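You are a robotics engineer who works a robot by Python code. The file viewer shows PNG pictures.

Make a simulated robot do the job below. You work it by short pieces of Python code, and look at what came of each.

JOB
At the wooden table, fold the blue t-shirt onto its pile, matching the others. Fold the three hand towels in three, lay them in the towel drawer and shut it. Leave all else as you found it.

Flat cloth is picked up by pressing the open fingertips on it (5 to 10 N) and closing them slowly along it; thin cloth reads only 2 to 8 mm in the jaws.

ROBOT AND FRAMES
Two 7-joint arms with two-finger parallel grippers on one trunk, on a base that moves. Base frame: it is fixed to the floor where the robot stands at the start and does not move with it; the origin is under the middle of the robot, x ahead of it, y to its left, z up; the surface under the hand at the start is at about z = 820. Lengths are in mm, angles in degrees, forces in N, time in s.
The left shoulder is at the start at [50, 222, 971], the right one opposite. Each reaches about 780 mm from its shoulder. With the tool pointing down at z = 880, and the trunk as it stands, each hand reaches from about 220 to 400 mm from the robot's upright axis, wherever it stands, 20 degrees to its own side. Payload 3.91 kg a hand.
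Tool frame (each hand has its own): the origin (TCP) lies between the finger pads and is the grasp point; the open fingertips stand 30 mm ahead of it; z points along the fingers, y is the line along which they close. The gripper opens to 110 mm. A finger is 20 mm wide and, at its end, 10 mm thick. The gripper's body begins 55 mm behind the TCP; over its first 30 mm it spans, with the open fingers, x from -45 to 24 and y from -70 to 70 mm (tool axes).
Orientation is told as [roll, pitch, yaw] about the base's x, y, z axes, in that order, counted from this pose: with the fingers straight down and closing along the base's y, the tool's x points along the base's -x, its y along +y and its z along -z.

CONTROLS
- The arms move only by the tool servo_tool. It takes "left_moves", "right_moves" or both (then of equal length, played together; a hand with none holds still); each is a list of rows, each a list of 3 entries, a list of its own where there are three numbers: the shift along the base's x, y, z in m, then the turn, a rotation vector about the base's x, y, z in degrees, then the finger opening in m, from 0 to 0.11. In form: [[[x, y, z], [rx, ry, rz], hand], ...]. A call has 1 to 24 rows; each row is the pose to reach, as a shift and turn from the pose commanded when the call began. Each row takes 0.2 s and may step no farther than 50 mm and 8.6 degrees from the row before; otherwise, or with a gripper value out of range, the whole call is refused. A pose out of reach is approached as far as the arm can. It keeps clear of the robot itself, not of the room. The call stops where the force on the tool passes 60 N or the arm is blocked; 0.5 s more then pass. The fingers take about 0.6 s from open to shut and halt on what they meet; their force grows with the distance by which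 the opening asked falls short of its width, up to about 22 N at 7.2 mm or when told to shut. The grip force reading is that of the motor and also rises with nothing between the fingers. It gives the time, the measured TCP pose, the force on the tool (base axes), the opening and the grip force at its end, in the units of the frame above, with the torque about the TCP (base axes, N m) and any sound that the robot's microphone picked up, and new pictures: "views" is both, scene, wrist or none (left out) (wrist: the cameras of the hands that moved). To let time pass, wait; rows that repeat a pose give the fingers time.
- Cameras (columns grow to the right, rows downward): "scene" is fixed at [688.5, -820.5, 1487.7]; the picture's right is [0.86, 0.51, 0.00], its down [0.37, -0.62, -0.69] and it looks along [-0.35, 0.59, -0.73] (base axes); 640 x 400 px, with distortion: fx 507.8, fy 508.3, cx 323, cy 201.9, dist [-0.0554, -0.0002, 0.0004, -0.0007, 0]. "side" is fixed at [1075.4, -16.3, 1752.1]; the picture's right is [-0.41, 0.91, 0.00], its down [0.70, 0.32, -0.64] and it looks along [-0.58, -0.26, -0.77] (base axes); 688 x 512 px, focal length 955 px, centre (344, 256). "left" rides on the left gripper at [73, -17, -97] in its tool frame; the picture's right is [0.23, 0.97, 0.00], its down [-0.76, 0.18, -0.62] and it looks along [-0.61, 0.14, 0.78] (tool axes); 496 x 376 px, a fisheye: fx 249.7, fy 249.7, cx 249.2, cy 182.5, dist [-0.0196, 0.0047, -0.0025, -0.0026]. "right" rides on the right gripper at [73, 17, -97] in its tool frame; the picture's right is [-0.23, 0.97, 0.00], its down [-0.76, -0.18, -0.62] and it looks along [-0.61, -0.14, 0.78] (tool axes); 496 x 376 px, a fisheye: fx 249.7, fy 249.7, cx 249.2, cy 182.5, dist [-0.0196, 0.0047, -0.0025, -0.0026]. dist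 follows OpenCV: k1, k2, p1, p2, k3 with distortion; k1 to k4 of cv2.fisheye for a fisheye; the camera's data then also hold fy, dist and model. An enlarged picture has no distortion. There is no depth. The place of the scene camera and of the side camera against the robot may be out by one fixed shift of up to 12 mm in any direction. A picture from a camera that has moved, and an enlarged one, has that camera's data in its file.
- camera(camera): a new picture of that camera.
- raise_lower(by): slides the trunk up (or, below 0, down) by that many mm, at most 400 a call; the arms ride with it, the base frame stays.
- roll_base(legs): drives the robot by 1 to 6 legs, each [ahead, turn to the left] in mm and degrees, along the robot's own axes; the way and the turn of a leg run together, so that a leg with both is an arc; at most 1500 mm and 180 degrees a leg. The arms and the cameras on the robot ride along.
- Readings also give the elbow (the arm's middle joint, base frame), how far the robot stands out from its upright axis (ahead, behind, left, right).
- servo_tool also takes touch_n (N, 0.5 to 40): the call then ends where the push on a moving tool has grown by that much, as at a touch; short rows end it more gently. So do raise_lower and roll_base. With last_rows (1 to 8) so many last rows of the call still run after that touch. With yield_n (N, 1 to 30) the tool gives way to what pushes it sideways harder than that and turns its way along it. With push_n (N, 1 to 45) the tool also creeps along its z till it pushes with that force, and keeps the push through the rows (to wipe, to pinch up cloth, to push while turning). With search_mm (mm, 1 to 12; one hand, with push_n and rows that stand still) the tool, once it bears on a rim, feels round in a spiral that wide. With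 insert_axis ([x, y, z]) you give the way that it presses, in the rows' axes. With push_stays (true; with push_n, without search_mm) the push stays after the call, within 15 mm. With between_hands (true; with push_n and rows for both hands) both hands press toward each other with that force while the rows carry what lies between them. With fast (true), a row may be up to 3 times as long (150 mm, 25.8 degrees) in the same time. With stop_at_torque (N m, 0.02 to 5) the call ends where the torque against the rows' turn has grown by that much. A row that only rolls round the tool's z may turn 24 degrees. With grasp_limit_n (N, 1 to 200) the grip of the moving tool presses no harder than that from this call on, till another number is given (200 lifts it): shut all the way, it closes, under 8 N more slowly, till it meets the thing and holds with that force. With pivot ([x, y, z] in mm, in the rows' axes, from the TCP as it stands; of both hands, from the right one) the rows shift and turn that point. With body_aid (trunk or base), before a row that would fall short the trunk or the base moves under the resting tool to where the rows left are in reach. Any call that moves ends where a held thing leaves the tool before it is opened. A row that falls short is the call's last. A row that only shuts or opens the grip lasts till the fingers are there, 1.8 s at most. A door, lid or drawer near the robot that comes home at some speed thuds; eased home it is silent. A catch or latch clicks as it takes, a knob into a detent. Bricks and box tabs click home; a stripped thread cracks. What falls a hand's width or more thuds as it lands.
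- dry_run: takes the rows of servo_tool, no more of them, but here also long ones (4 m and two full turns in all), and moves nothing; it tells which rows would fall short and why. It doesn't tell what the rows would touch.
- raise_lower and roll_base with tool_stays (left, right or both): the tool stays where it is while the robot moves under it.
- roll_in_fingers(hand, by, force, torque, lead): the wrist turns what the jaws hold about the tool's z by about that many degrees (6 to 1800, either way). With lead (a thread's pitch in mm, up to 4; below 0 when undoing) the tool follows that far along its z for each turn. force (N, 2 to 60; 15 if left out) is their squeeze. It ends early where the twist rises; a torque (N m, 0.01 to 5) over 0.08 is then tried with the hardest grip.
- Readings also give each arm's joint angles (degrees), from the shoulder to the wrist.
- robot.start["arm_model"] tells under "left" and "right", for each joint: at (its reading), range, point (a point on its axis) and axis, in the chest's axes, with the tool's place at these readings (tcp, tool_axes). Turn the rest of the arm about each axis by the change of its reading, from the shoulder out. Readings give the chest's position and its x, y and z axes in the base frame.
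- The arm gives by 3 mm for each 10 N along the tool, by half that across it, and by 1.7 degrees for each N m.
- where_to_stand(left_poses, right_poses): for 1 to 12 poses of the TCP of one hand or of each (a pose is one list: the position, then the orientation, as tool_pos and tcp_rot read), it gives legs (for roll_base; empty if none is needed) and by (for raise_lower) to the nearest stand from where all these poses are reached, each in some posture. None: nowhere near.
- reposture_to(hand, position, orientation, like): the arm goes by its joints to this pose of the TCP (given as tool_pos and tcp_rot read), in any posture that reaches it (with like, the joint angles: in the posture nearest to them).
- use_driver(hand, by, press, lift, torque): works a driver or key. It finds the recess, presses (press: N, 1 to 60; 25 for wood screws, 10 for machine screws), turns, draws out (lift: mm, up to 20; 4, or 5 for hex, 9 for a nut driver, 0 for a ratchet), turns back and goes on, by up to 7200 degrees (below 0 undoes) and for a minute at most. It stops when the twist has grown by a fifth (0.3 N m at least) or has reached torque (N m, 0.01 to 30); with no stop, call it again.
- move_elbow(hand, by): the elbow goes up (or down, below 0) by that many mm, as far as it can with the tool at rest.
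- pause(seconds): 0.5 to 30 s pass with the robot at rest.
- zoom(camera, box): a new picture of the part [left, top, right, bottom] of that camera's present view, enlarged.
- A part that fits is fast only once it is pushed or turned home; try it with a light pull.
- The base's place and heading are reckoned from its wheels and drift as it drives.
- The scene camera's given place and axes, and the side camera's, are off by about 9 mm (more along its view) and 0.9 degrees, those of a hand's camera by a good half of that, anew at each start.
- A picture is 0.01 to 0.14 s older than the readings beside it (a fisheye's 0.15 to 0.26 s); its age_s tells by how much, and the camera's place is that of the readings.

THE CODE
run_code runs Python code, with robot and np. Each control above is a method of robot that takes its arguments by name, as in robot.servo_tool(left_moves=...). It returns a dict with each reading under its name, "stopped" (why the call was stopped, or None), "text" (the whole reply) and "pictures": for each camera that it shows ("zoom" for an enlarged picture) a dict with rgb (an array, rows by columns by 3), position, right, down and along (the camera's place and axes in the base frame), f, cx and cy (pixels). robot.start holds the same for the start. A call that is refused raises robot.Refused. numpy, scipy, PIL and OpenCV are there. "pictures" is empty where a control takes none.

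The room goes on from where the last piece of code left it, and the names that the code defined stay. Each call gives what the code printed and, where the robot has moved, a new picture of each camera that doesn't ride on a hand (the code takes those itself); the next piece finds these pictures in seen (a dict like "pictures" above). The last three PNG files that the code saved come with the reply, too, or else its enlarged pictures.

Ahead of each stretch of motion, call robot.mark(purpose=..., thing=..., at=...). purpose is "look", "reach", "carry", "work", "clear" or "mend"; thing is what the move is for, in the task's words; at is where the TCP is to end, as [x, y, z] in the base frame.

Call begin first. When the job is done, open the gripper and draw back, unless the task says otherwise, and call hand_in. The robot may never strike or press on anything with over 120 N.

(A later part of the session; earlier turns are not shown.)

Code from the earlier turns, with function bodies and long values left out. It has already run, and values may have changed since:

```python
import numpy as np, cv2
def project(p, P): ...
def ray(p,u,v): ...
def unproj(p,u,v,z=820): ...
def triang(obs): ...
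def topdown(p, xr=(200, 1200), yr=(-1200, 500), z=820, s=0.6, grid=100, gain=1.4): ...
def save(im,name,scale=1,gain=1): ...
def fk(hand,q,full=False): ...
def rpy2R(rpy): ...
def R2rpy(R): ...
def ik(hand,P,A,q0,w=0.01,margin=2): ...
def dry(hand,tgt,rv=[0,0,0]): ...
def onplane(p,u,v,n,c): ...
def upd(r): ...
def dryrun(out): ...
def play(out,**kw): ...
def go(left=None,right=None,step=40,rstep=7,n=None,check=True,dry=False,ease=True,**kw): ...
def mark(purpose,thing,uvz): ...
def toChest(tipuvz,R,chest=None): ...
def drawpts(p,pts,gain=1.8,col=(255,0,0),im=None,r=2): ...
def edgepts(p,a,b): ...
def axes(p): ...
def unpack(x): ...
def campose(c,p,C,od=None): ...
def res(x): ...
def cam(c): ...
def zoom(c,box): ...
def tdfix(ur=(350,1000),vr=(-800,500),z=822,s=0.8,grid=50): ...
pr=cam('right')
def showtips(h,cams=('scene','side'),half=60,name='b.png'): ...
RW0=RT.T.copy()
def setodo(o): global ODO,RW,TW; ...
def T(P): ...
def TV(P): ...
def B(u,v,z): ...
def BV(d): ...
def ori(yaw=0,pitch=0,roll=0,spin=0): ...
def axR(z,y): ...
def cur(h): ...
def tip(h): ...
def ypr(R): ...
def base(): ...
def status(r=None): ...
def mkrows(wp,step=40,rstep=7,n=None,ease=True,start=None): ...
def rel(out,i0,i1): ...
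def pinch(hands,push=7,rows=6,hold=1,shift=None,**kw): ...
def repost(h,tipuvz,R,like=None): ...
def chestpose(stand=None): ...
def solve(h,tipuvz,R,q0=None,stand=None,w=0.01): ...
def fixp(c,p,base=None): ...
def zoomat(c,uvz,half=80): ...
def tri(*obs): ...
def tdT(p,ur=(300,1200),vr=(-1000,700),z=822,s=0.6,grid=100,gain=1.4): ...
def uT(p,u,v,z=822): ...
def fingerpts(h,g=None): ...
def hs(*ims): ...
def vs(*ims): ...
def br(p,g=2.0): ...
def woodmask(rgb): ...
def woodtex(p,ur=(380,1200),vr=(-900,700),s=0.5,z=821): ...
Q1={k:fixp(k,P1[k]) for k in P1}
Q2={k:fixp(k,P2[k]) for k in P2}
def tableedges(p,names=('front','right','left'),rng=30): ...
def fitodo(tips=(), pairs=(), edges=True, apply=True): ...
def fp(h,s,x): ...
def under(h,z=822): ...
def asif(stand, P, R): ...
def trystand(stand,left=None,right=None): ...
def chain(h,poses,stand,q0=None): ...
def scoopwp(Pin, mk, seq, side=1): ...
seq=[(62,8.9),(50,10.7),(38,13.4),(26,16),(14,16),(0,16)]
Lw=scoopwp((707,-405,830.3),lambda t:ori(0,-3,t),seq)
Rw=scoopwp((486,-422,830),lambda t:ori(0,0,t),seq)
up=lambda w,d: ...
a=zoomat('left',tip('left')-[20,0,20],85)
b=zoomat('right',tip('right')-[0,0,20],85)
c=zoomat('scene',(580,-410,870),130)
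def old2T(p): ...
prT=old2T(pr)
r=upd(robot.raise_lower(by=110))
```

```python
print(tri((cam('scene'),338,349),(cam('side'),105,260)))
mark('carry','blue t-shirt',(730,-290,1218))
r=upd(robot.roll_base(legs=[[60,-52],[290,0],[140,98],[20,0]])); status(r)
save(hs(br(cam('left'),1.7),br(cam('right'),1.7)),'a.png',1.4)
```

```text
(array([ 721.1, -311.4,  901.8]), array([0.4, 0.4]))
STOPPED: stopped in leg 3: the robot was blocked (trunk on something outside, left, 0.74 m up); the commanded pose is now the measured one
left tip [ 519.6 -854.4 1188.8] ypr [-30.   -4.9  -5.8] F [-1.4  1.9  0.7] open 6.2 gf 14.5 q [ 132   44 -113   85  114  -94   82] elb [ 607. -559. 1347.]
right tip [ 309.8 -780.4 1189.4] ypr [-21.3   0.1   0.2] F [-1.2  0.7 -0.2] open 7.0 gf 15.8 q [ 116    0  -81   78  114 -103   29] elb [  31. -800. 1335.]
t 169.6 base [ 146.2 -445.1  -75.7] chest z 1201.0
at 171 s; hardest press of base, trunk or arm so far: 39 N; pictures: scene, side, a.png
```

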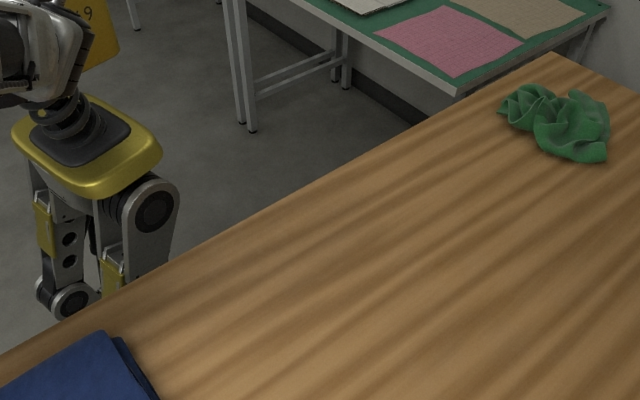

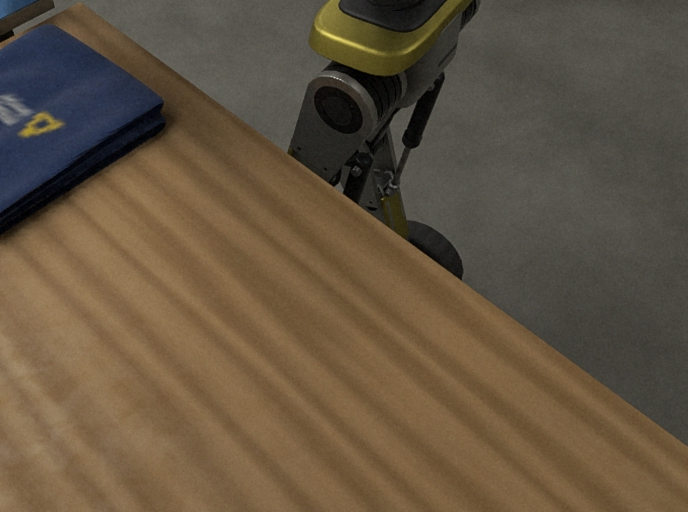

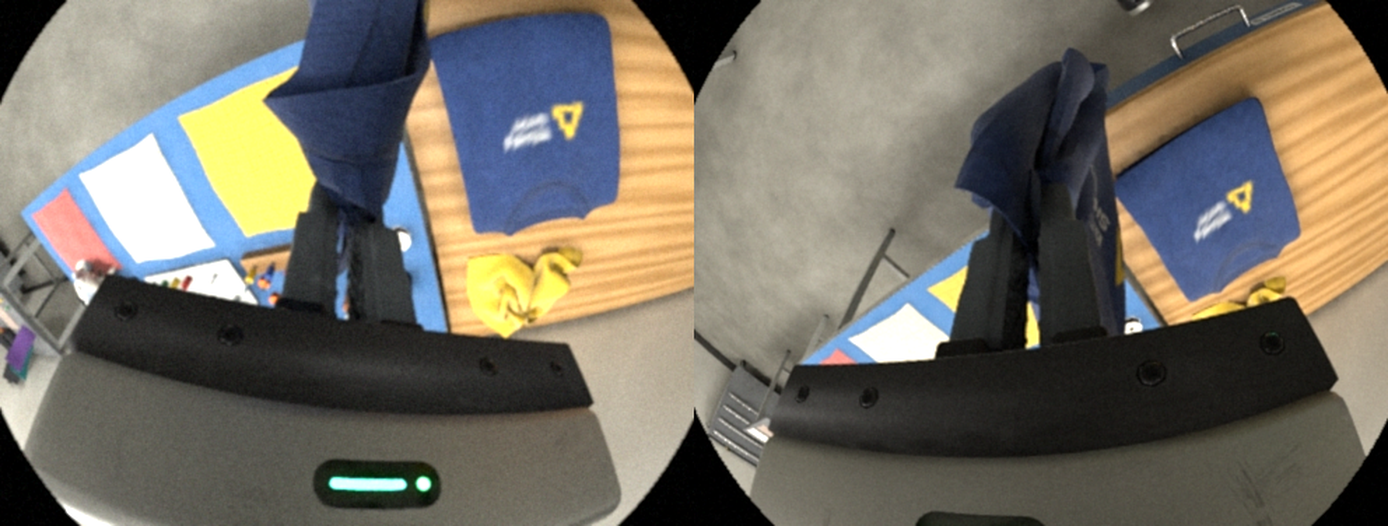

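```python
x=fitodo(); status()
a=zoom('right',[280,0,496,110])
save(br(a,1.8),'z1.png',1.8)
save(hs(tdT(cam('left'),(300,1200),(-1000,-350),821,0.8,50,1.3),tdT(cam('right'),(300,1200),(-1000,-350),821,0.8,50,1.4)),'a.png')
```

```text
edges [('right', 'right', 3)] corr [ 0.1 -7.8 -0.6] rms 2.0
left tip [ 515.2 -866.2 1188.8] ypr [-30.6  -4.9  -5.8] F [-1.4  2.   0.7] open 6.2 gf 14.5 q [ 132   44 -113   85  114  -94   82] elb [ 605. -571. 1347.]
right tip [ 306.2 -789.9 1189.4] ypr [-21.9   0.1   0.2] F [-1.2  0.8 -0.2] open 7.0 gf 15.8 q [ 116    0  -81   78  114 -103   29] elb [  27. -807. 1335.]
t 169.6 base [ 146.3 -452.9  -76.3] chest z 1201.0
at 171 s; hardest press of base, trunk or arm so far: 39 N; pictures: z1.png, a.png
```

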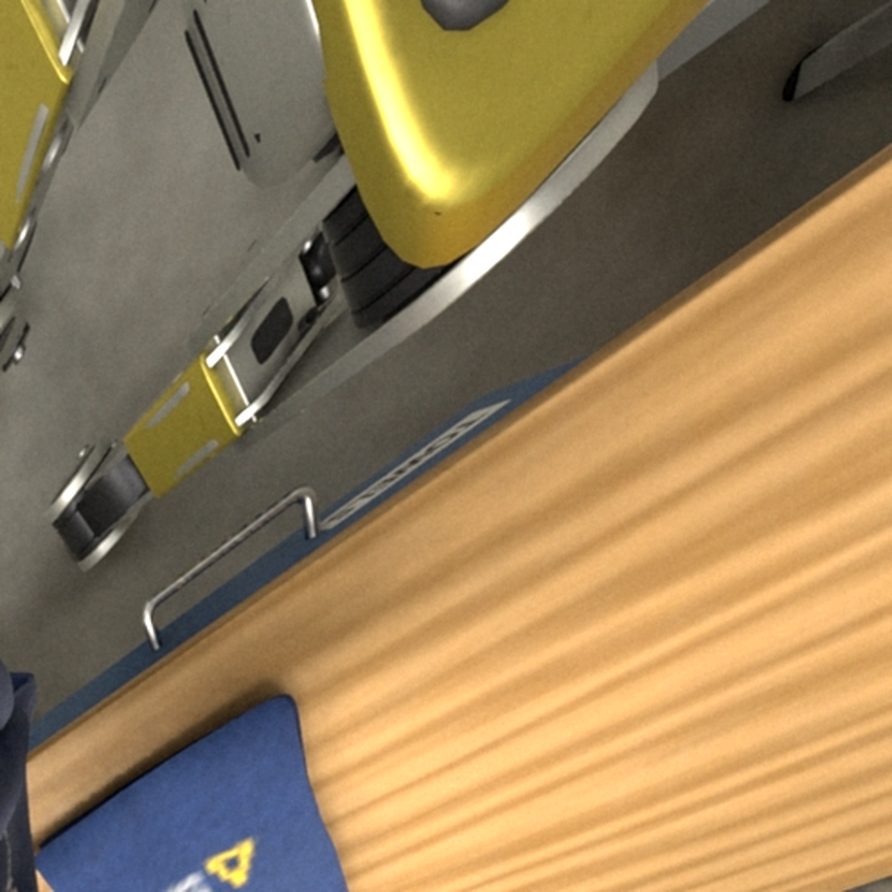

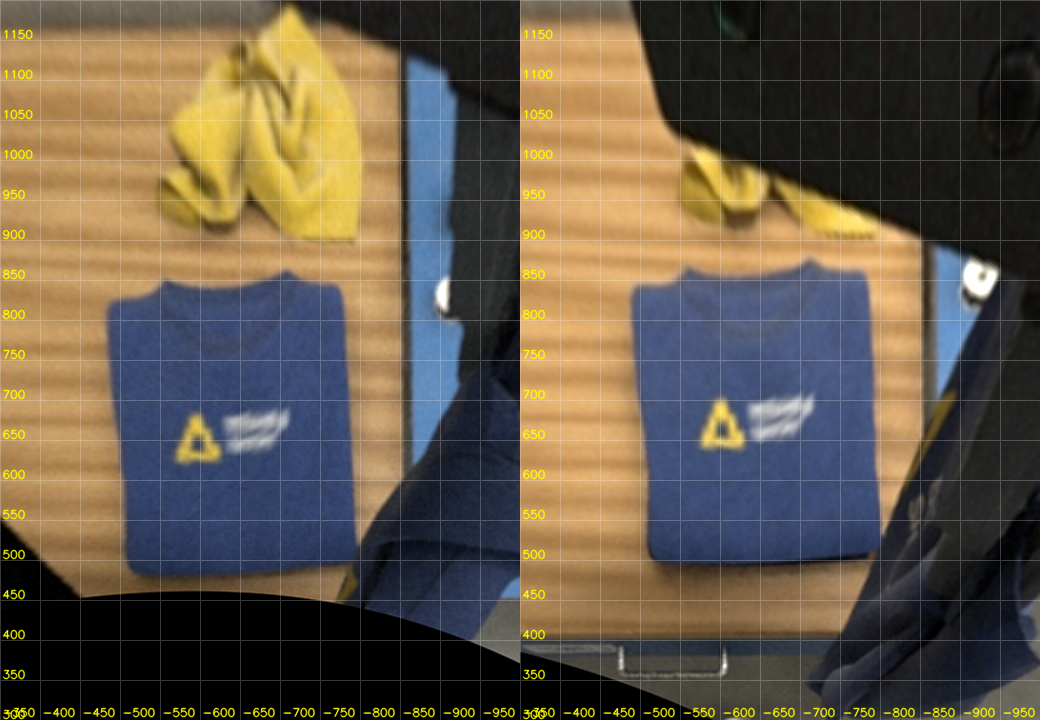

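```python
def logo(p,z=857):
    s=2.0; ur=(570,700); vr=(-740,-550)
    im=topdown(p,ur,vr,z,s,0,1).astype(float); r,g,b=im[...,0],im[...,1],im[...,2]
    bg=np.median(im.reshape(-1,3),0)
    y=np.clip((r-b)-(bg[0]-bg[2])-25,0,None)*(r>b); w=np.clip(r-bg[0]-30,0,None)*(np.abs(r-b)<0.25*r)*(cv2.dilate((r>b*1.3).astype(np.uint8),np.ones((13,13)))==0)
    out=[]
    for m in(y,w):
        I,J=np.indices(m.shape); out.append(np.array([ur[1]-(I*m).sum()/m.sum()/s,vr[1]-(J*m).sum()/m.sum()/s,z]))
    return out
def pix(p,X): u,v,_=project(p,X); return (p,float(u),float(v))
sd_=zoom('side',[0,40,150,180])
ya=logo(sd_)[0]; yb,wb=logo(Q2['right']); print(ya,yb,wb)
Yw,r_=tri(pix(sd_,ya),pix(Q2['right'],yb)); print(Yw,r_)
Ww=unproj(Q2['right'],*pix(Q2['right'],wb)[1:],Yw[2]); LOGO=(Yw,Ww); print(LOGO)
def logopairs(cs=('left','right')):
    pr_=[]
    for c in cs:
        y,w=logo(cam(c),Yw[2]); pr_+=[(y,Yw),(w,Ww)]
    return pr_
pp=logopairs(); print(pp)
pR=cam('right')
x=fitodo(pairs=pp,edges=False); print(logopairs()); status()
a=zoom('right',[280,0,496,110]); k=1.8
print('table edge',uT(a,160/k,660/k,790),uT(a,600/k,345/k,790))
for nm,q in (('handle L foot',(312,537)),('handle R foot',(156,647)),('label L top',(509,402)),('front L bottom',(480,395))):
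    print(nm,onplane(a,q[0]/k,q[1]/k,np.array([1.,0,0]),402))
print('bar',onplane(a,303/k,492/k,np.array([1.,0,0]),362),onplane(a,148/k,607/k,np.array([1.,0,0]),363))
print('bar by stereo',tri((a,303/k,492/k),(Q1['right'],(1057-744)/1.5,55/1.5)),tri((a,148/k,607/k),(Q1['right'],(961-744)/1.5,90/1.5)))
```

```text
[ 630.  -603.7  857. ] [ 628.6 -609.4  857. ] [ 641.6 -673.9  857. ]
[ 628.9 -608.7  854.9] [1.8 1.8]
(array([ 628.9, -608.7,  854.9]), array([ 643.5, -676. ,  854.9]))
[(array([ 632.8, -612.5,  854.9]), array([ 628.9, -608.7,  854.9])), (array([ 648.1, -679.6,  854.9]), array([ 643.5, -676. ,  854.9])), (array([ 636. , -612.3,  854.9]), array([ 628.9, -608.7,  854.9])), (array([ 650.2, -679.2,  854.9]), array([ 643.5, -676. ,  854.9]))]
edges [] corr [-5.7  3.1  0.1] rms 0.46
[(array([ 627.2, -608.9,  854.9]), array([ 628.9, -608.7,  854.9])), (array([ 642.6, -676.2,  854.9]), array([ 643.5, -676. ,  854.9])), (array([ 630.4, -608.8,  854.9]), array([ 628.9, -608.7,  854.9])), (array([ 644.8, -675.8,  854.9]), array([ 643.5, -676. ,  854.9]))]
left tip [ 509.8 -862.8 1188.8] ypr [-30.6  -4.9  -5.8] F [-1.4  2.   0.7] open 6.2 gf 14.5 q [ 132   44 -113   85  114  -94   82] elb [ 600. -568. 1347.]
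right tip [ 300.8 -786.7 1189.4] ypr [-21.9   0.1   0.2] F [-1.2  0.8 -0.2] open 7.0 gf 15.8 q [ 116    0  -81   78  114 -103   29] elb [  22. -804. 1335.]
t 169.6 base [ 140.6 -449.8  -76.3] chest z 1201.0
table edge [ 408.6 -592.6  790. ] [ 402.7 -268.9  790. ]
handle L foot [ 402.  -444.2  769.5]
handle R foot [ 402.  -586.1  768.9]
label L top [ 402.  -311.6  778.4]
front L bottom [ 402.  -279.7  713.4]
bar [ 362.  -455.4  786.1] [ 363.  -585.4  780.9]
bar by stereo (array([ 371.1, -434.2,  747.6]), array([0.3, 0.3])) (array([ 372.8, -574.4,  743.3]), array([1.2, 1.2]))
at 171 s; hardest press of base, trunk or arm so far: 39 N; pictures: 476_zoom.png, 483_zoom.png
```

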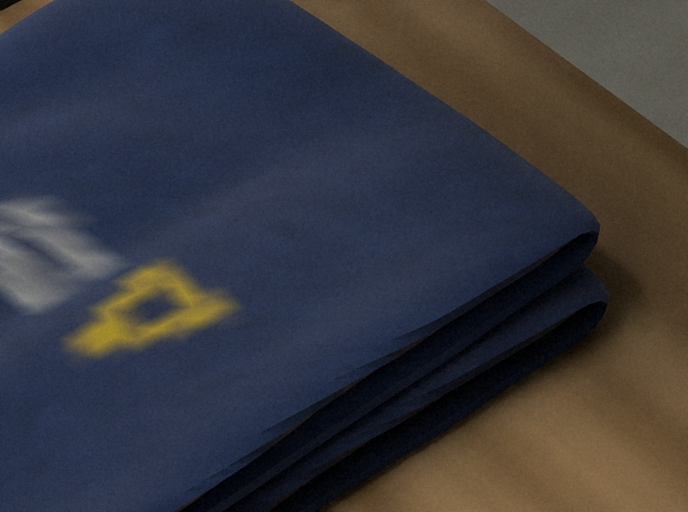

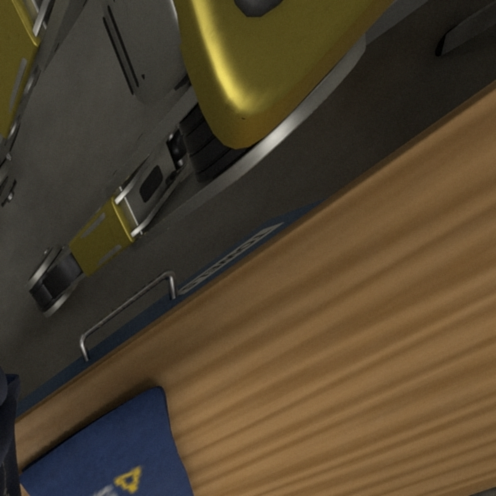

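```python
mark('mend','blue t-shirt: back off the drawer handle and face the pile',(735,-270,1218))
r=upd(robot.roll_base(legs=[[-45,0],[-12,26],[120,42]])); status(r)
save(hs(tdT(cam('left'),(300,1200),(-1000,-100),855,0.7,50,1.3),tdT(cam('right'),(300,1200),(-1000,-100),855,0.7,50,1.4)),'a.png')
```

```text
STOPPED: stopped in leg 2: the robot was blocked (trunk on something outside, left, 0.74 m up); the commanded pose is now the measured one
left tip [ 555.6 -761.1 1188.8] ypr [-22.   -5.   -5.8] F [-0.7  1.8 -2.5] open 6.2 gf 14.8 q [ 132   44 -113   85  114  -94   82] elb [ 601. -456. 1346.]
right tip [ 337.4 -717.  1189.5] ypr [-13.4   0.1   0.2] F [-1.1  1.9  0.4] open 7.0 gf 15.8 q [ 116    0  -81   78  114 -103   29] elb [  65. -775. 1335.]
t 177.3 base [ 130.7 -405.6  -67.7] chest z 1201.0
at 179 s; hardest press of base, trunk or arm so far: 40 N; pictures: scene, side, a.png
```

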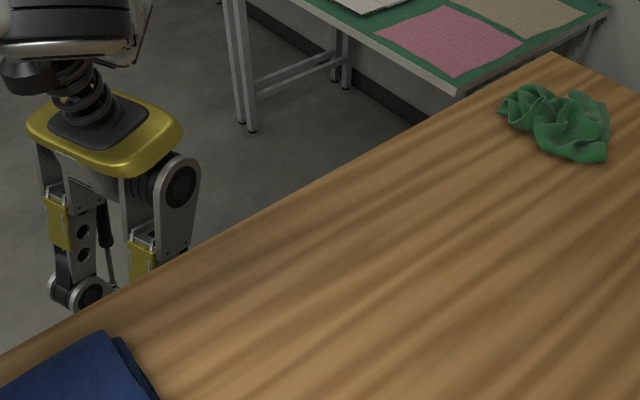

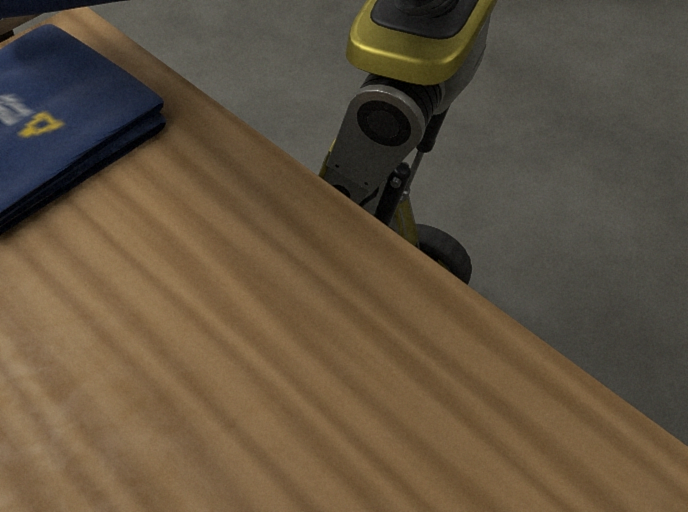

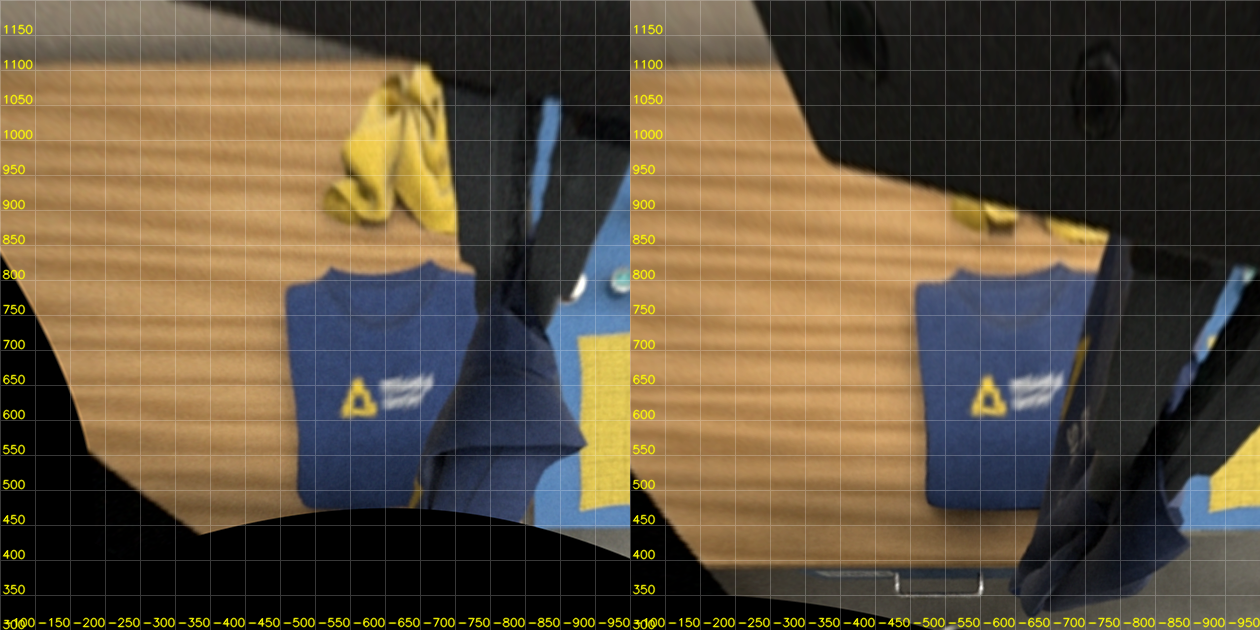

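```python
def simlegs(legs,st=None):
    p=base().copy() if st is None else np.array(st,float); out=[p.copy()]
    for a,t in legs:
        n=int(max(abs(a)/5,abs(t)/1.5,1))+1
        for i in range(n):
            h=np.radians(p[2]+t/n/2); p[0]+=a/n*np.cos(h); p[1]+=a/n*np.sin(h); p[2]+=t/n; out.append(p.copy())
    return np.array(out)
def seg(a,b): a=np.array(a,float);b=np.array(b,float); return a+np.linspace(0,1,int(np.linalg.norm(b-a)/8)+2)[:,None]*(b-a)
DRAW=0
def obstacles():
    d=DRAW
    return {'handle':seg((361-d,-430),(361-d,-580)),'drawer':np.vstack([seg((400-d,-235),(402-d,-775)),seg((400-d,-235),(460,-235)),seg((402-d,-775),(460,-775))]),'rail':seg((462,680),(470,-847)),
            'green':np.vstack([seg((380,325),(-900,325))]),'blue':seg((430,-880),(430,-2000)),'legR':seg((420,-800),(420,-845))}
def clear(legs,st=None,box=(-260,152,192)):
    P=simlegs(legs,st); res={}
    for nm,O in obstacles().items():
        ds=[]
        for p in P:
            h=np.radians(p[2]); d=O-p[:2]; x=d@[np.cos(h),np.sin(h)]; y=d@[-np.sin(h),np.cos(h)]
            dx=np.maximum(box[0]-x,x-box[1]); dy=np.abs(y)-box[2]
            ds.append(np.where((dx>0)&(dy>0),np.hypot(dx,dy),np.maximum(dx,dy)).min())
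        ds=np.array(ds); res[nm]=(round(ds[0]),round(ds[len(ds)//8:].min()),round(ds[-1]))
    print('end',P[-1],res); return P[-1]
x=fitodo(pairs=logopairs(),edges=False); print(base())
for legs in ([[0,-30],[50,-16],[70,0],[30,109],[75,0]],[[-20,-28],[60,-22],[80,0],[50,112],[70,0]]):
    clear(legs)
```

```text
edges [] corr [-0.6  2.3  0.2] rms 2.71
[ 130.1 -403.3  -67.5]
end [ 176.8 -543.4   -4.5] {'handle': (-3, 23, 23), 'drawer': (35, 4, 57), 'rail': (102, 71, 124), 'green': (415, 445, 657), 'blue': (403, 177, 177), 'legR': (325, 119, 119)}
end [ 163.2 -555.8   -5.5] {'handle': (-3, 25, 33), 'drawer': (35, 0, 68), 'rail': (102, 67, 135), 'green': (415, 431, 665), 'blue': (403, 179, 179), 'legR': (325, 130, 130)}
at 179 s; hardest press of base, trunk or arm so far: 40 N; pictures: none, as the robot has not moved
```

```python
legs=[[-75,0],[10,-30],[160,0],[45,93],[62,0]]
clear(legs)
mark('mend','blue t-shirt: go round the drawer handle to the pile',(680,-300,1218))
r=upd(robot.roll_base(legs=legs)); status(r)
save(hs(tdT(cam('left'),(300,1200),(-1000,-100),855,0.7,50,1.3),tdT(cam('right'),(300,1200),(-1000,-100),855,0.7,50,1.4)),'a.png')
```

```text
end [ 168.9 -538.6   -4.5] {'handle': (-3, 28, 31), 'drawer': (35, 65, 65), 'rail': (102, 132, 132), 'green': (415, 350, 652), 'blue': (403, 186, 186), 'legR': (325, 129, 129)}
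left tip [ 679.3 -320.9 1188.5] ypr [41.4 -5.  -5.8] F [-1.8 -0.2 -1.6] open 6.2 gf 14.5 q [ 132   44 -113   85  114  -94   82] elb [ 427. -143. 1346.]
right tip [ 542.1 -495.8 1188.9] ypr [50.2  0.1  0.3] F [-2.1 -1.6 -0.3] open 7.0 gf 14.7 q [ 116    0  -80   78  114 -103   29] elb [ 472. -765. 1334.]
t 186.9 base [ 177.7 -544.4   -4.5] chest z 1201.0
at 188 s; hardest press of base, trunk or arm so far: 40 N; pictures: scene, side, a.png
```

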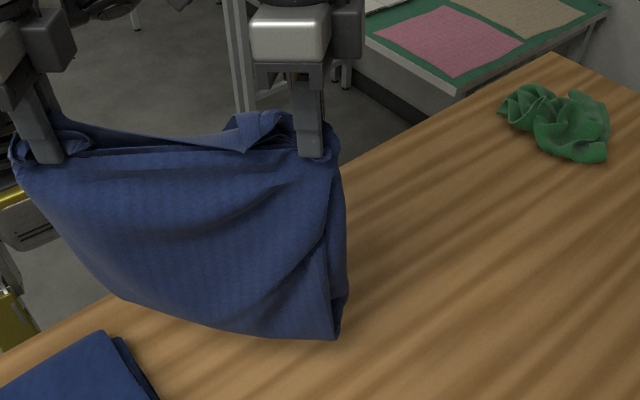

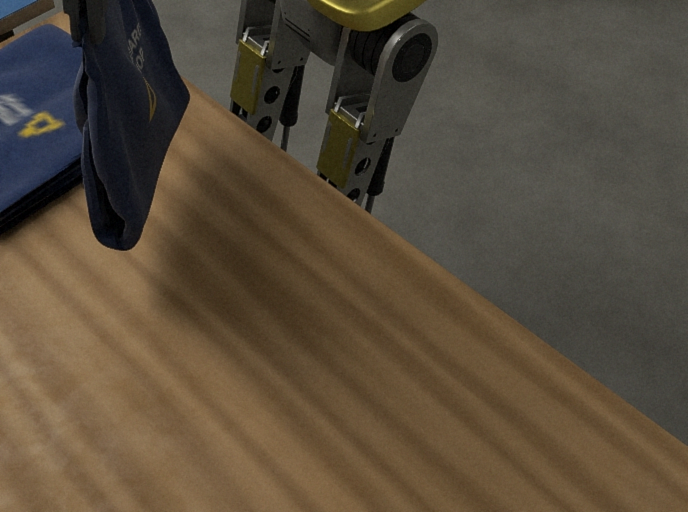

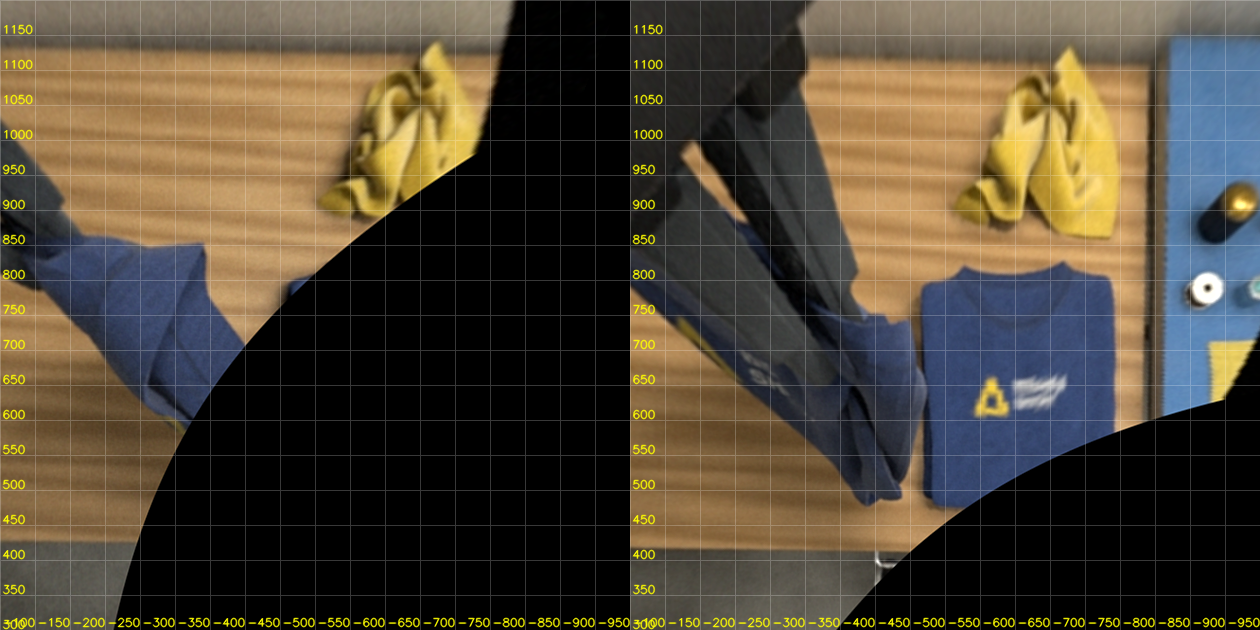

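```python
za=zoomat('scene',tip('left'),40); zb=zoomat('scene',tip('right'),40)
save(hs(drawpts(za,fingerpts('left'),2),drawpts(zb,fingerpts('right'),2)),'b.png')
for h,z in(('left',za),('right',zb)): print(h,[np.round(project(z,q)[:2]) for q in fingerpts(h)])
print(logopairs(('right',)))
sc=cam('scene'); sd=cam('side')
print(tri((sc,338,337),(sd,116,249)),tri((sc,112,292),(sd,188,97)))
```

```text
left [array([365., 212.]), array([267., 206.]), array([256., 235.]), array([356., 242.]), array([371., 194.]), array([274., 188.]), array([285., 160.]), array([380., 166.])]
right [array([301., 214.]), array([191., 211.]), array([168., 249.]), array([279., 252.]), array([315., 188.]), array([207., 186.]), array([229., 150.]), array([335., 153.])]
[(array([ 628.8, -616.4,  854.9]), array([ 628.9, -608.7,  854.9])), (array([ 641.5, -682.1,  854.9]), array([ 643.5, -676. ,  854.9]))]
(array([ 710. , -305.2,  914. ]), array([2.7, 2.7])) (array([ 454. , -496.5,  872.7]), array([5.7, 5.7]))
at 190 s; hardest press of base, trunk or arm so far: 40 N; pictures: b.png
```

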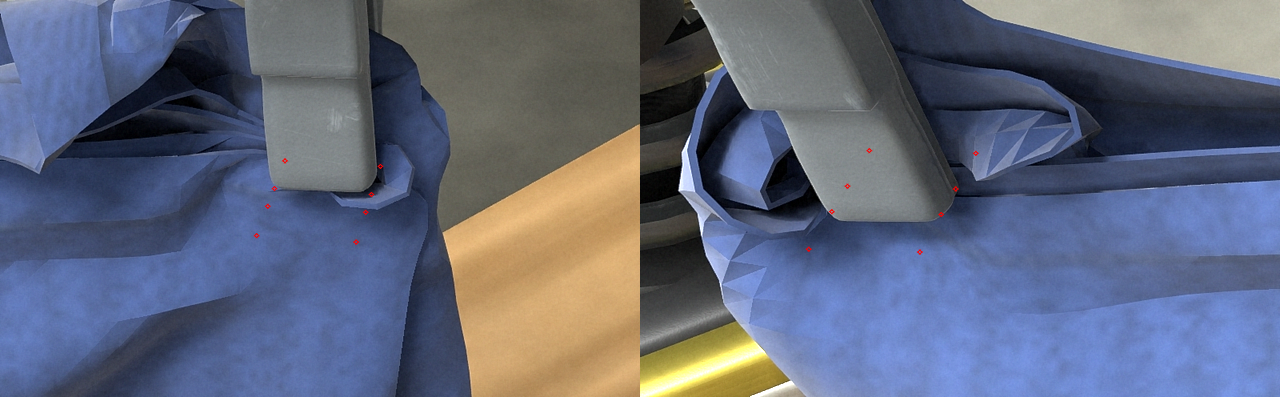

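```python
FL=fingerpts('left'); FR=fingerpts('right')
x=fitodo(tips=[(za,FL[2],268,197),(za,FL[3],374,199),(zb,FR[2],186,227),(zb,FR[3],299,227)],pairs=logopairs(('right',)),edges=False); status()
# pile's top shirt, once more
pt=cam('right'); save(hs(tdT(Q2['right'],(440,860),(-850,-450),855,1.5,25,1.3),tdT(pt,(440,860),(-850,-450),855,1.5,25,1.4)),'a.png')
Lw=[((600,-440,1200),ori(62,-3,-3),0),((505,-537,1195),ori(75,0,0),0)]
Rw=[((520,-645,1200),ori(72,0,0),0),((515,-759,1195),ori(90,0,0),0)]
out=go(left=Lw,right=Rw,step=25,dry=True)
```

```text
edges [] corr [-1.8 -4.6  1.5] rms 0.44
left tip [ 671.5 -312.5 1188.5] ypr [42.9 -5.  -5.8] F [-1.8 -0.3 -1.6] open 6.2 gf 14.5 q [ 132   44 -113   85  114  -94   82] elb [ 415. -142. 1346.]
right tip [ 538.8 -490.9 1188.9] ypr [51.7  0.1  0.3] F [-2.1 -1.6 -0.3] open 7.0 gf 14.7 q [ 116    0  -80   78  114 -103   29] elb [ 476. -762. 1334.]
t 186.9 base [ 175.9 -549.    -3. ] chest z 1201.0
13 rows: every row is in reach
at 190 s; hardest press of base, trunk or arm so far: 40 N; pictures: scene, side, a.png
```

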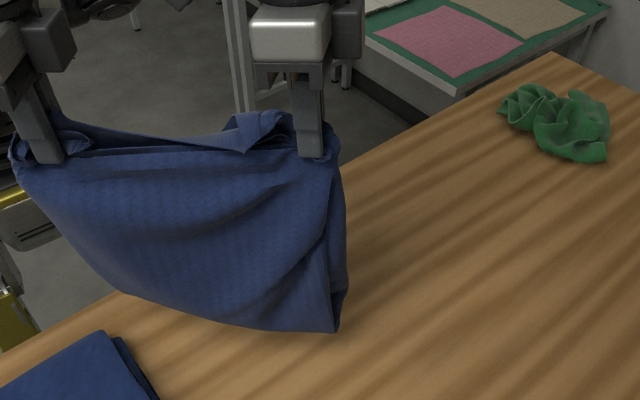

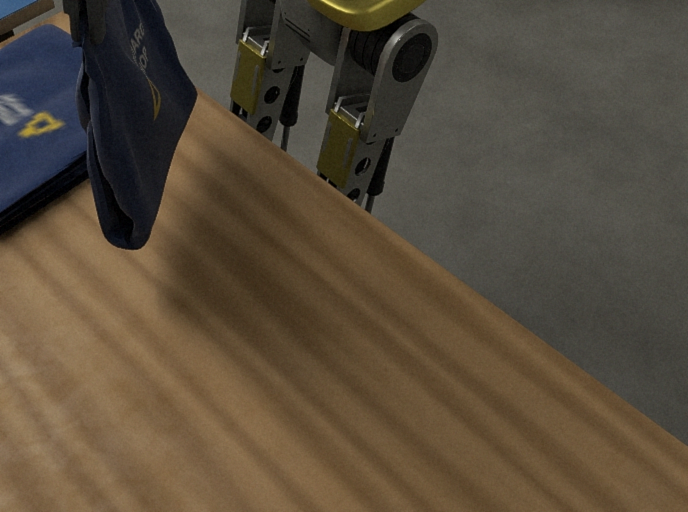

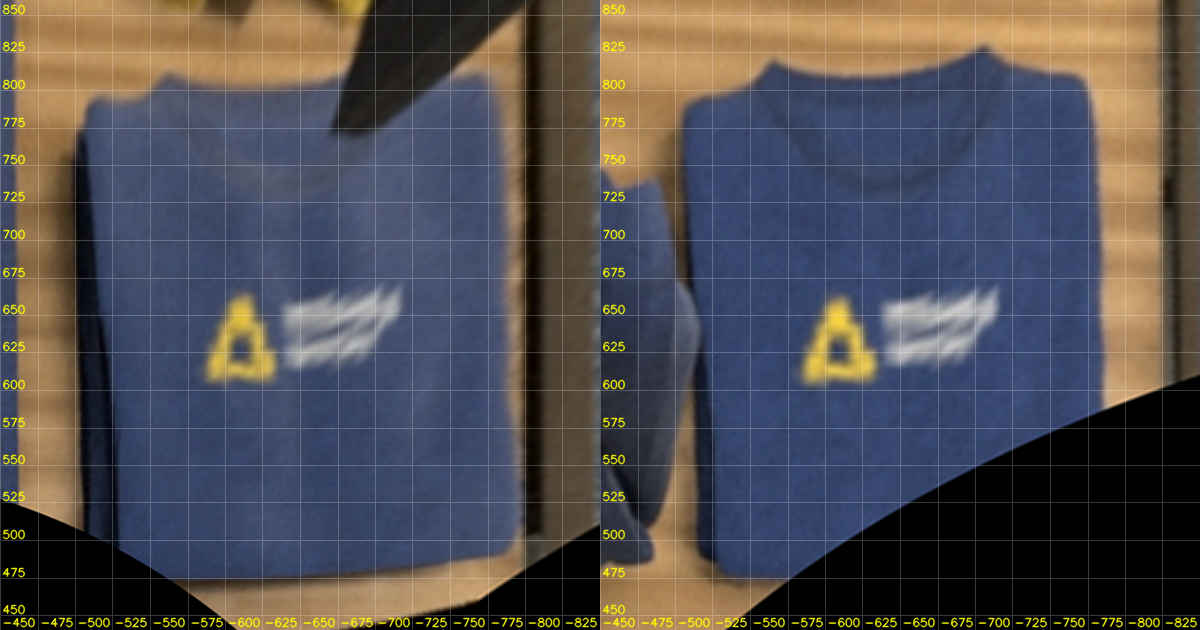

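```python
mark('carry','blue t-shirt',(482,-535,1205))
r=go(left=[((580,-440,1195),ori(60,-3,-3),0),((480,-535,1175),ori(72,0,0),0)],right=[((508,-648,1195),ori(72,0,0),0),((488,-756,1175),ori(90,0,0),0)],step=22); status(r)
r=upd(robot.pause(seconds=3))
a=zoomat('scene',(520,-620,900),130); b=zoomat('side',(500,-650,880),170)
save(hs(br(a,2.3),br(b,2.5)),'b.png'); save(hs(br(cam('left'),1.7),br(cam('right'),1.7)),'a.png',1.3)
```

```text
left tip [ 479.9 -534.8 1175. ] ypr [72.1  0.1  0. ] F [-1.3 -0.3 -1.3] open 6.2 gf 14.7 q [ 141   20 -106  108  137  -82  152] elb [ 419. -253. 1422.]
right tip [ 487.7 -756.4 1175.2] ypr [89.9 -0.3  0.1] F [-0.7  0.1 -0.9] open 7.0 gf 15.0 q [ 121   52  -85  117  121 -106  -23] elb [  366. -1002.  1304.]
t 193.5 base [ 176.2 -548.9   -3. ] chest z 1201.4
at 197 s; hardest press of base, trunk or arm so far: 40 N; pictures: scene, side, b.png, a.png
```

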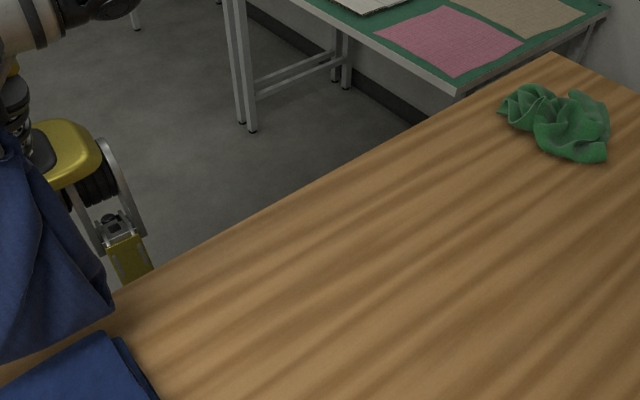

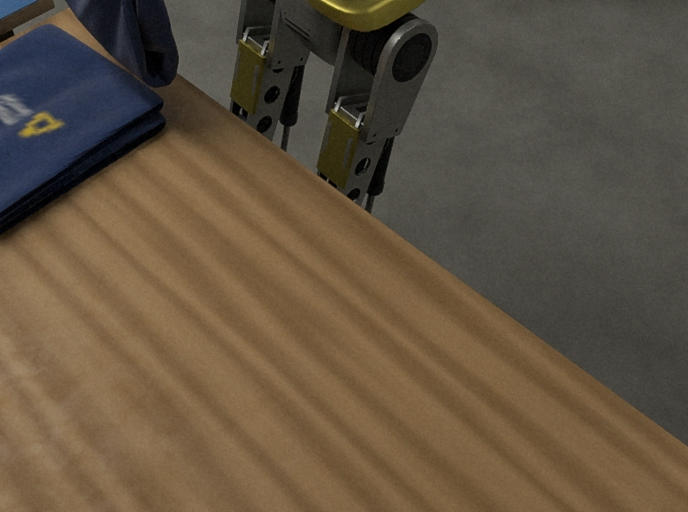

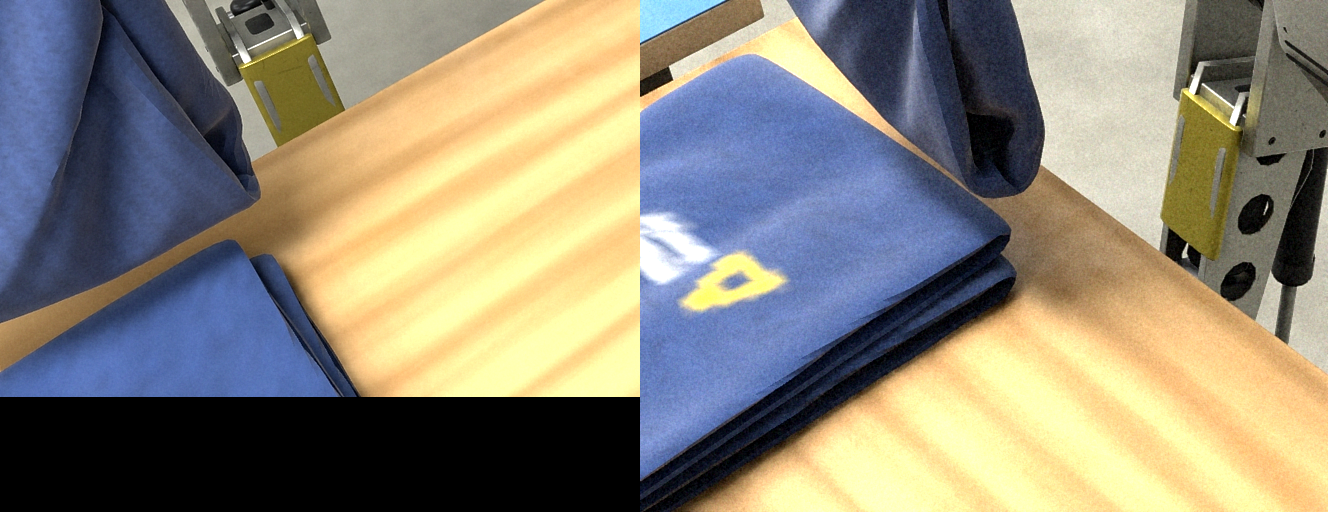

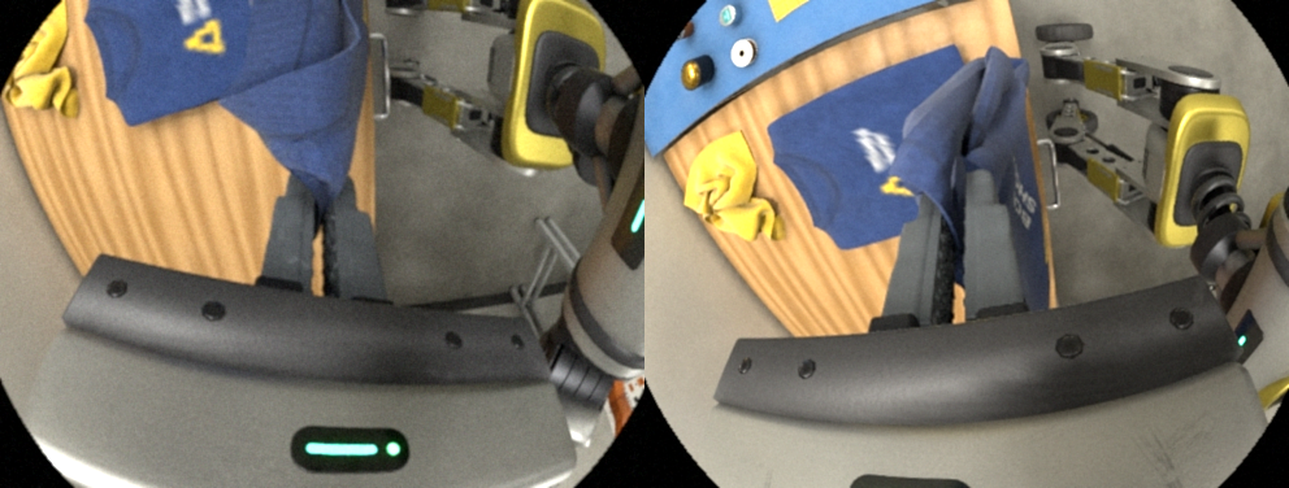

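```python
print(tri((a,255,200),(b,360,196)), tri((a,259,192),(b,385,190)))
Lw=[((500,-537,1160),ori(76,0,0),0),((520,-537,1138),ori(80,0,-2),0),((568,-535,1088),ori(86,0,-5),0),((632,-533,1020),ori(90,0,-8),0)]
Rw=[((508,-758,1160),ori(90,0,0),0),((528,-758,1138),ori(91,0,-2),0),((576,-756,1088),ori(92,0,-5),0),((640,-754,1020),ori(92,0,-8),0)]
out=go(left=Lw+[((700,-531,945),ori(92,0,-10),0),((748,-529,888),ori(92,0,-12),0)],right=Rw+[((708,-752,945),ori(92,0,-10),0),((756,-750,888),ori(92,0,-12),0)],step=22,dry=True)
```

```text
(array([ 493.7, -509.3,  898.1]), array([2.2, 2.2])) (array([ 481.3, -505.4,  893.3]), array([6.1, 6.1]))
19 rows: every row is in reach
at 197 s; hardest press of base, trunk or arm so far: 40 N; pictures: scene, side
```

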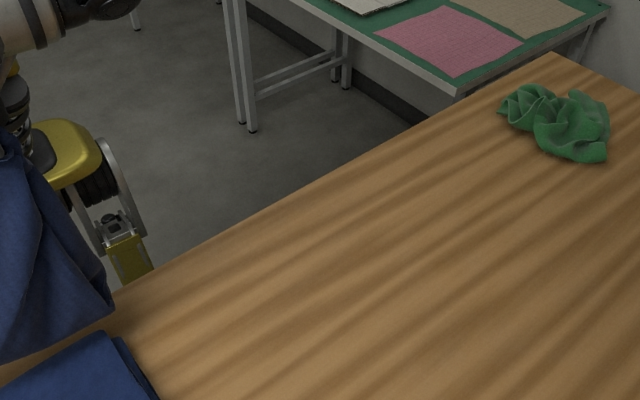

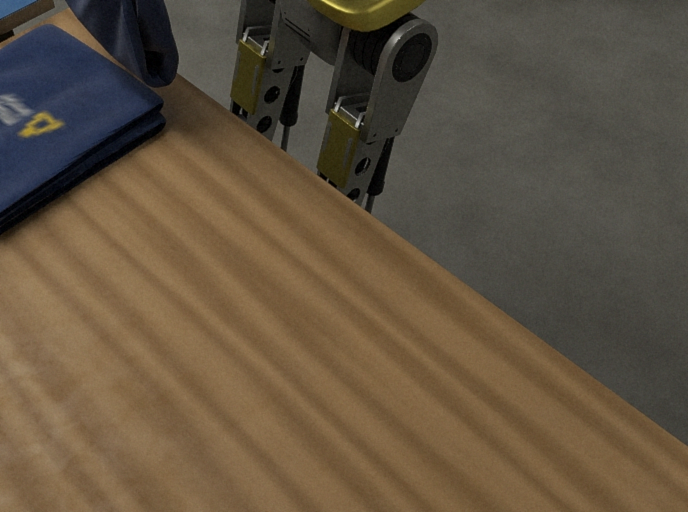

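```python
Lw=[((490,-540,1158),ori(76,0,0),0),((502,-541,1134),ori(80,0,-2),0),((552,-540,1088),ori(86,0,-5),0),((625,-537,1018),ori(90,0,-8),0)]
Rw=[((498,-761,1158),ori(90,0,0),0),((510,-762,1134),ori(91,0,-2),0),((561,-761,1088),ori(92,0,-5),0),((634,-758,1018),ori(92,0,-8),0)]
mark('carry','blue t-shirt: lay it on the pile',(620,-537,1048))
r=go(left=Lw,right=Rw,step=20); status(r)
a=zoomat('scene',(520,-620,900),130); b=zoomat('side',(540,-650,880),170)
save(hs(br(a,2.3),br(b,2.5)),'b.png'); save(hs(br(cam('left'),1.7),br(cam('right'),1.7)),'a.png',1.3)
```

```text
left tip [ 624.6 -537.8 1017.9] ypr [89.9 -0.3 -8.2] F [-2.1 -0.9 -2. ] open 6.2 gf 13.6 q [ 125   10 -126   96  116  -60  163] elb [ 483. -302. 1360.]
right tip [ 634.1 -757.8 1017.8] ypr [92.2  0.2 -8.2] F [-1.2 -0.5 -0.7] open 7.0 gf 15.3 q [100  46 -97 103  90 -84 -38] elb [ 418. -980. 1238.]
t 199.8 base [ 176.2 -548.9   -3. ] chest z 1200.9
at 200 s; hardest press of base, trunk or arm so far: 40 N; pictures: scene, side, b.png, a.png
```

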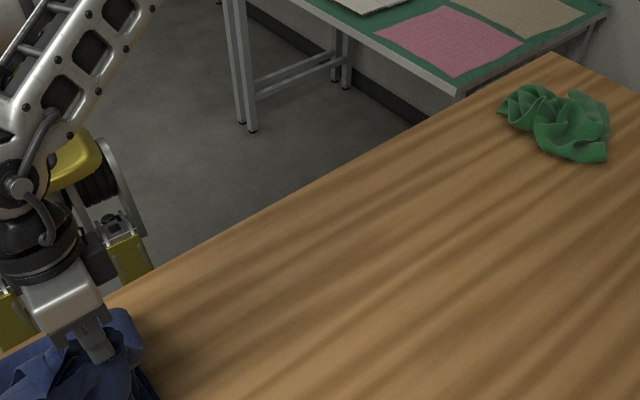

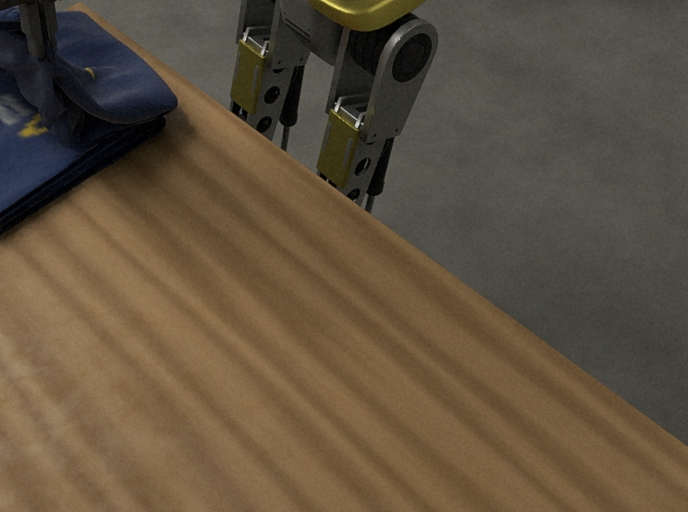

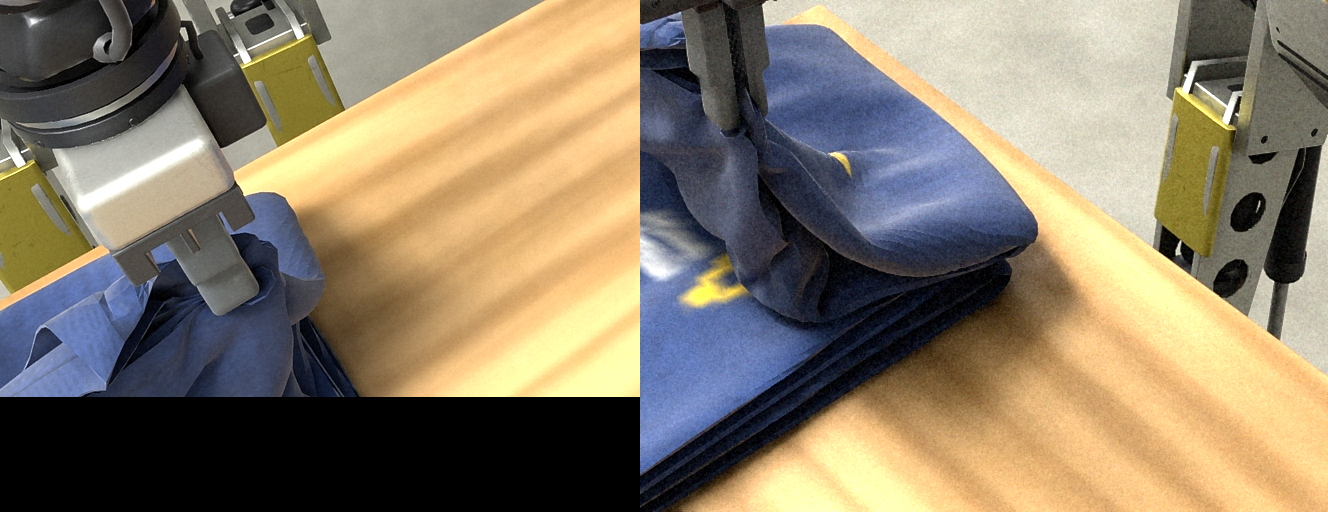

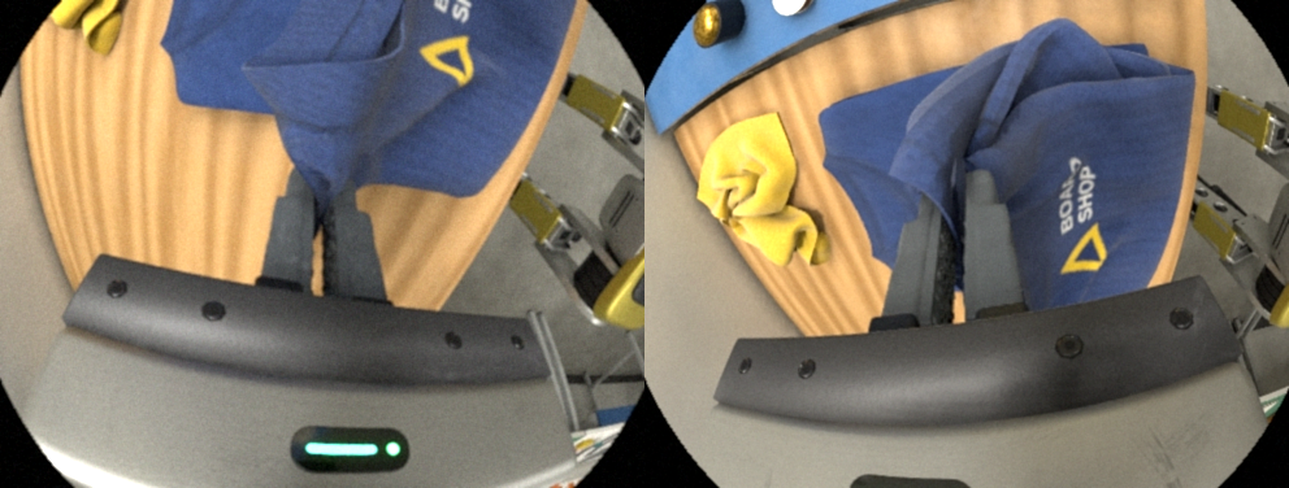

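```python
mark('carry','blue t-shirt: lay it on the pile',(746,-531,918))
r=go(left=[((700,-534,950),ori(92,0,-10),0),((752,-531,890),ori(92,0,-11),0)],right=[((709,-756,950),ori(92,0,-10),0),((760,-753,890),ori(92,0,-11),0)],step=20); status(r)
b=zoomat('side',(540,-650,880),170)
save(hs(tdT(cam('left'),(420,870),(-870,-440),875,1.4,25,1.5),tdT(cam('right'),(420,870),(-870,-440),875,1.4,25,1.4),tdT(b,(420,870),(-870,-440),875,1.4,25,2.3)),'a.png')
save(hs(br(cam('left'),1.7),br(cam('right'),1.7),br(b,2.5)),'b.png',1)
```

```text
left tip [ 751.4 -530.4  890.4] ypr [ 91.8   0.  -10.8] F [-1.1 -0.1  0.5] open 6.2 gf 14.5 q [  97    3 -126   59  106  -58  147] elb [ 528. -341. 1224.]
right tip [ 759.6 -752.5  890.1] ypr [ 92.1   0.2 -11. ] F [-1.5 -0.8  1.7] open 7.0 gf 15.6 q [  85   26 -100   64   84  -68  -55] elb [ 477. -898. 1172.]
t 202.9 base [ 176.2 -548.9   -3. ] chest z 1201.0
at 203 s; hardest press of base, trunk or arm so far: 40 N; pictures: scene, side, a.png, b.png
```

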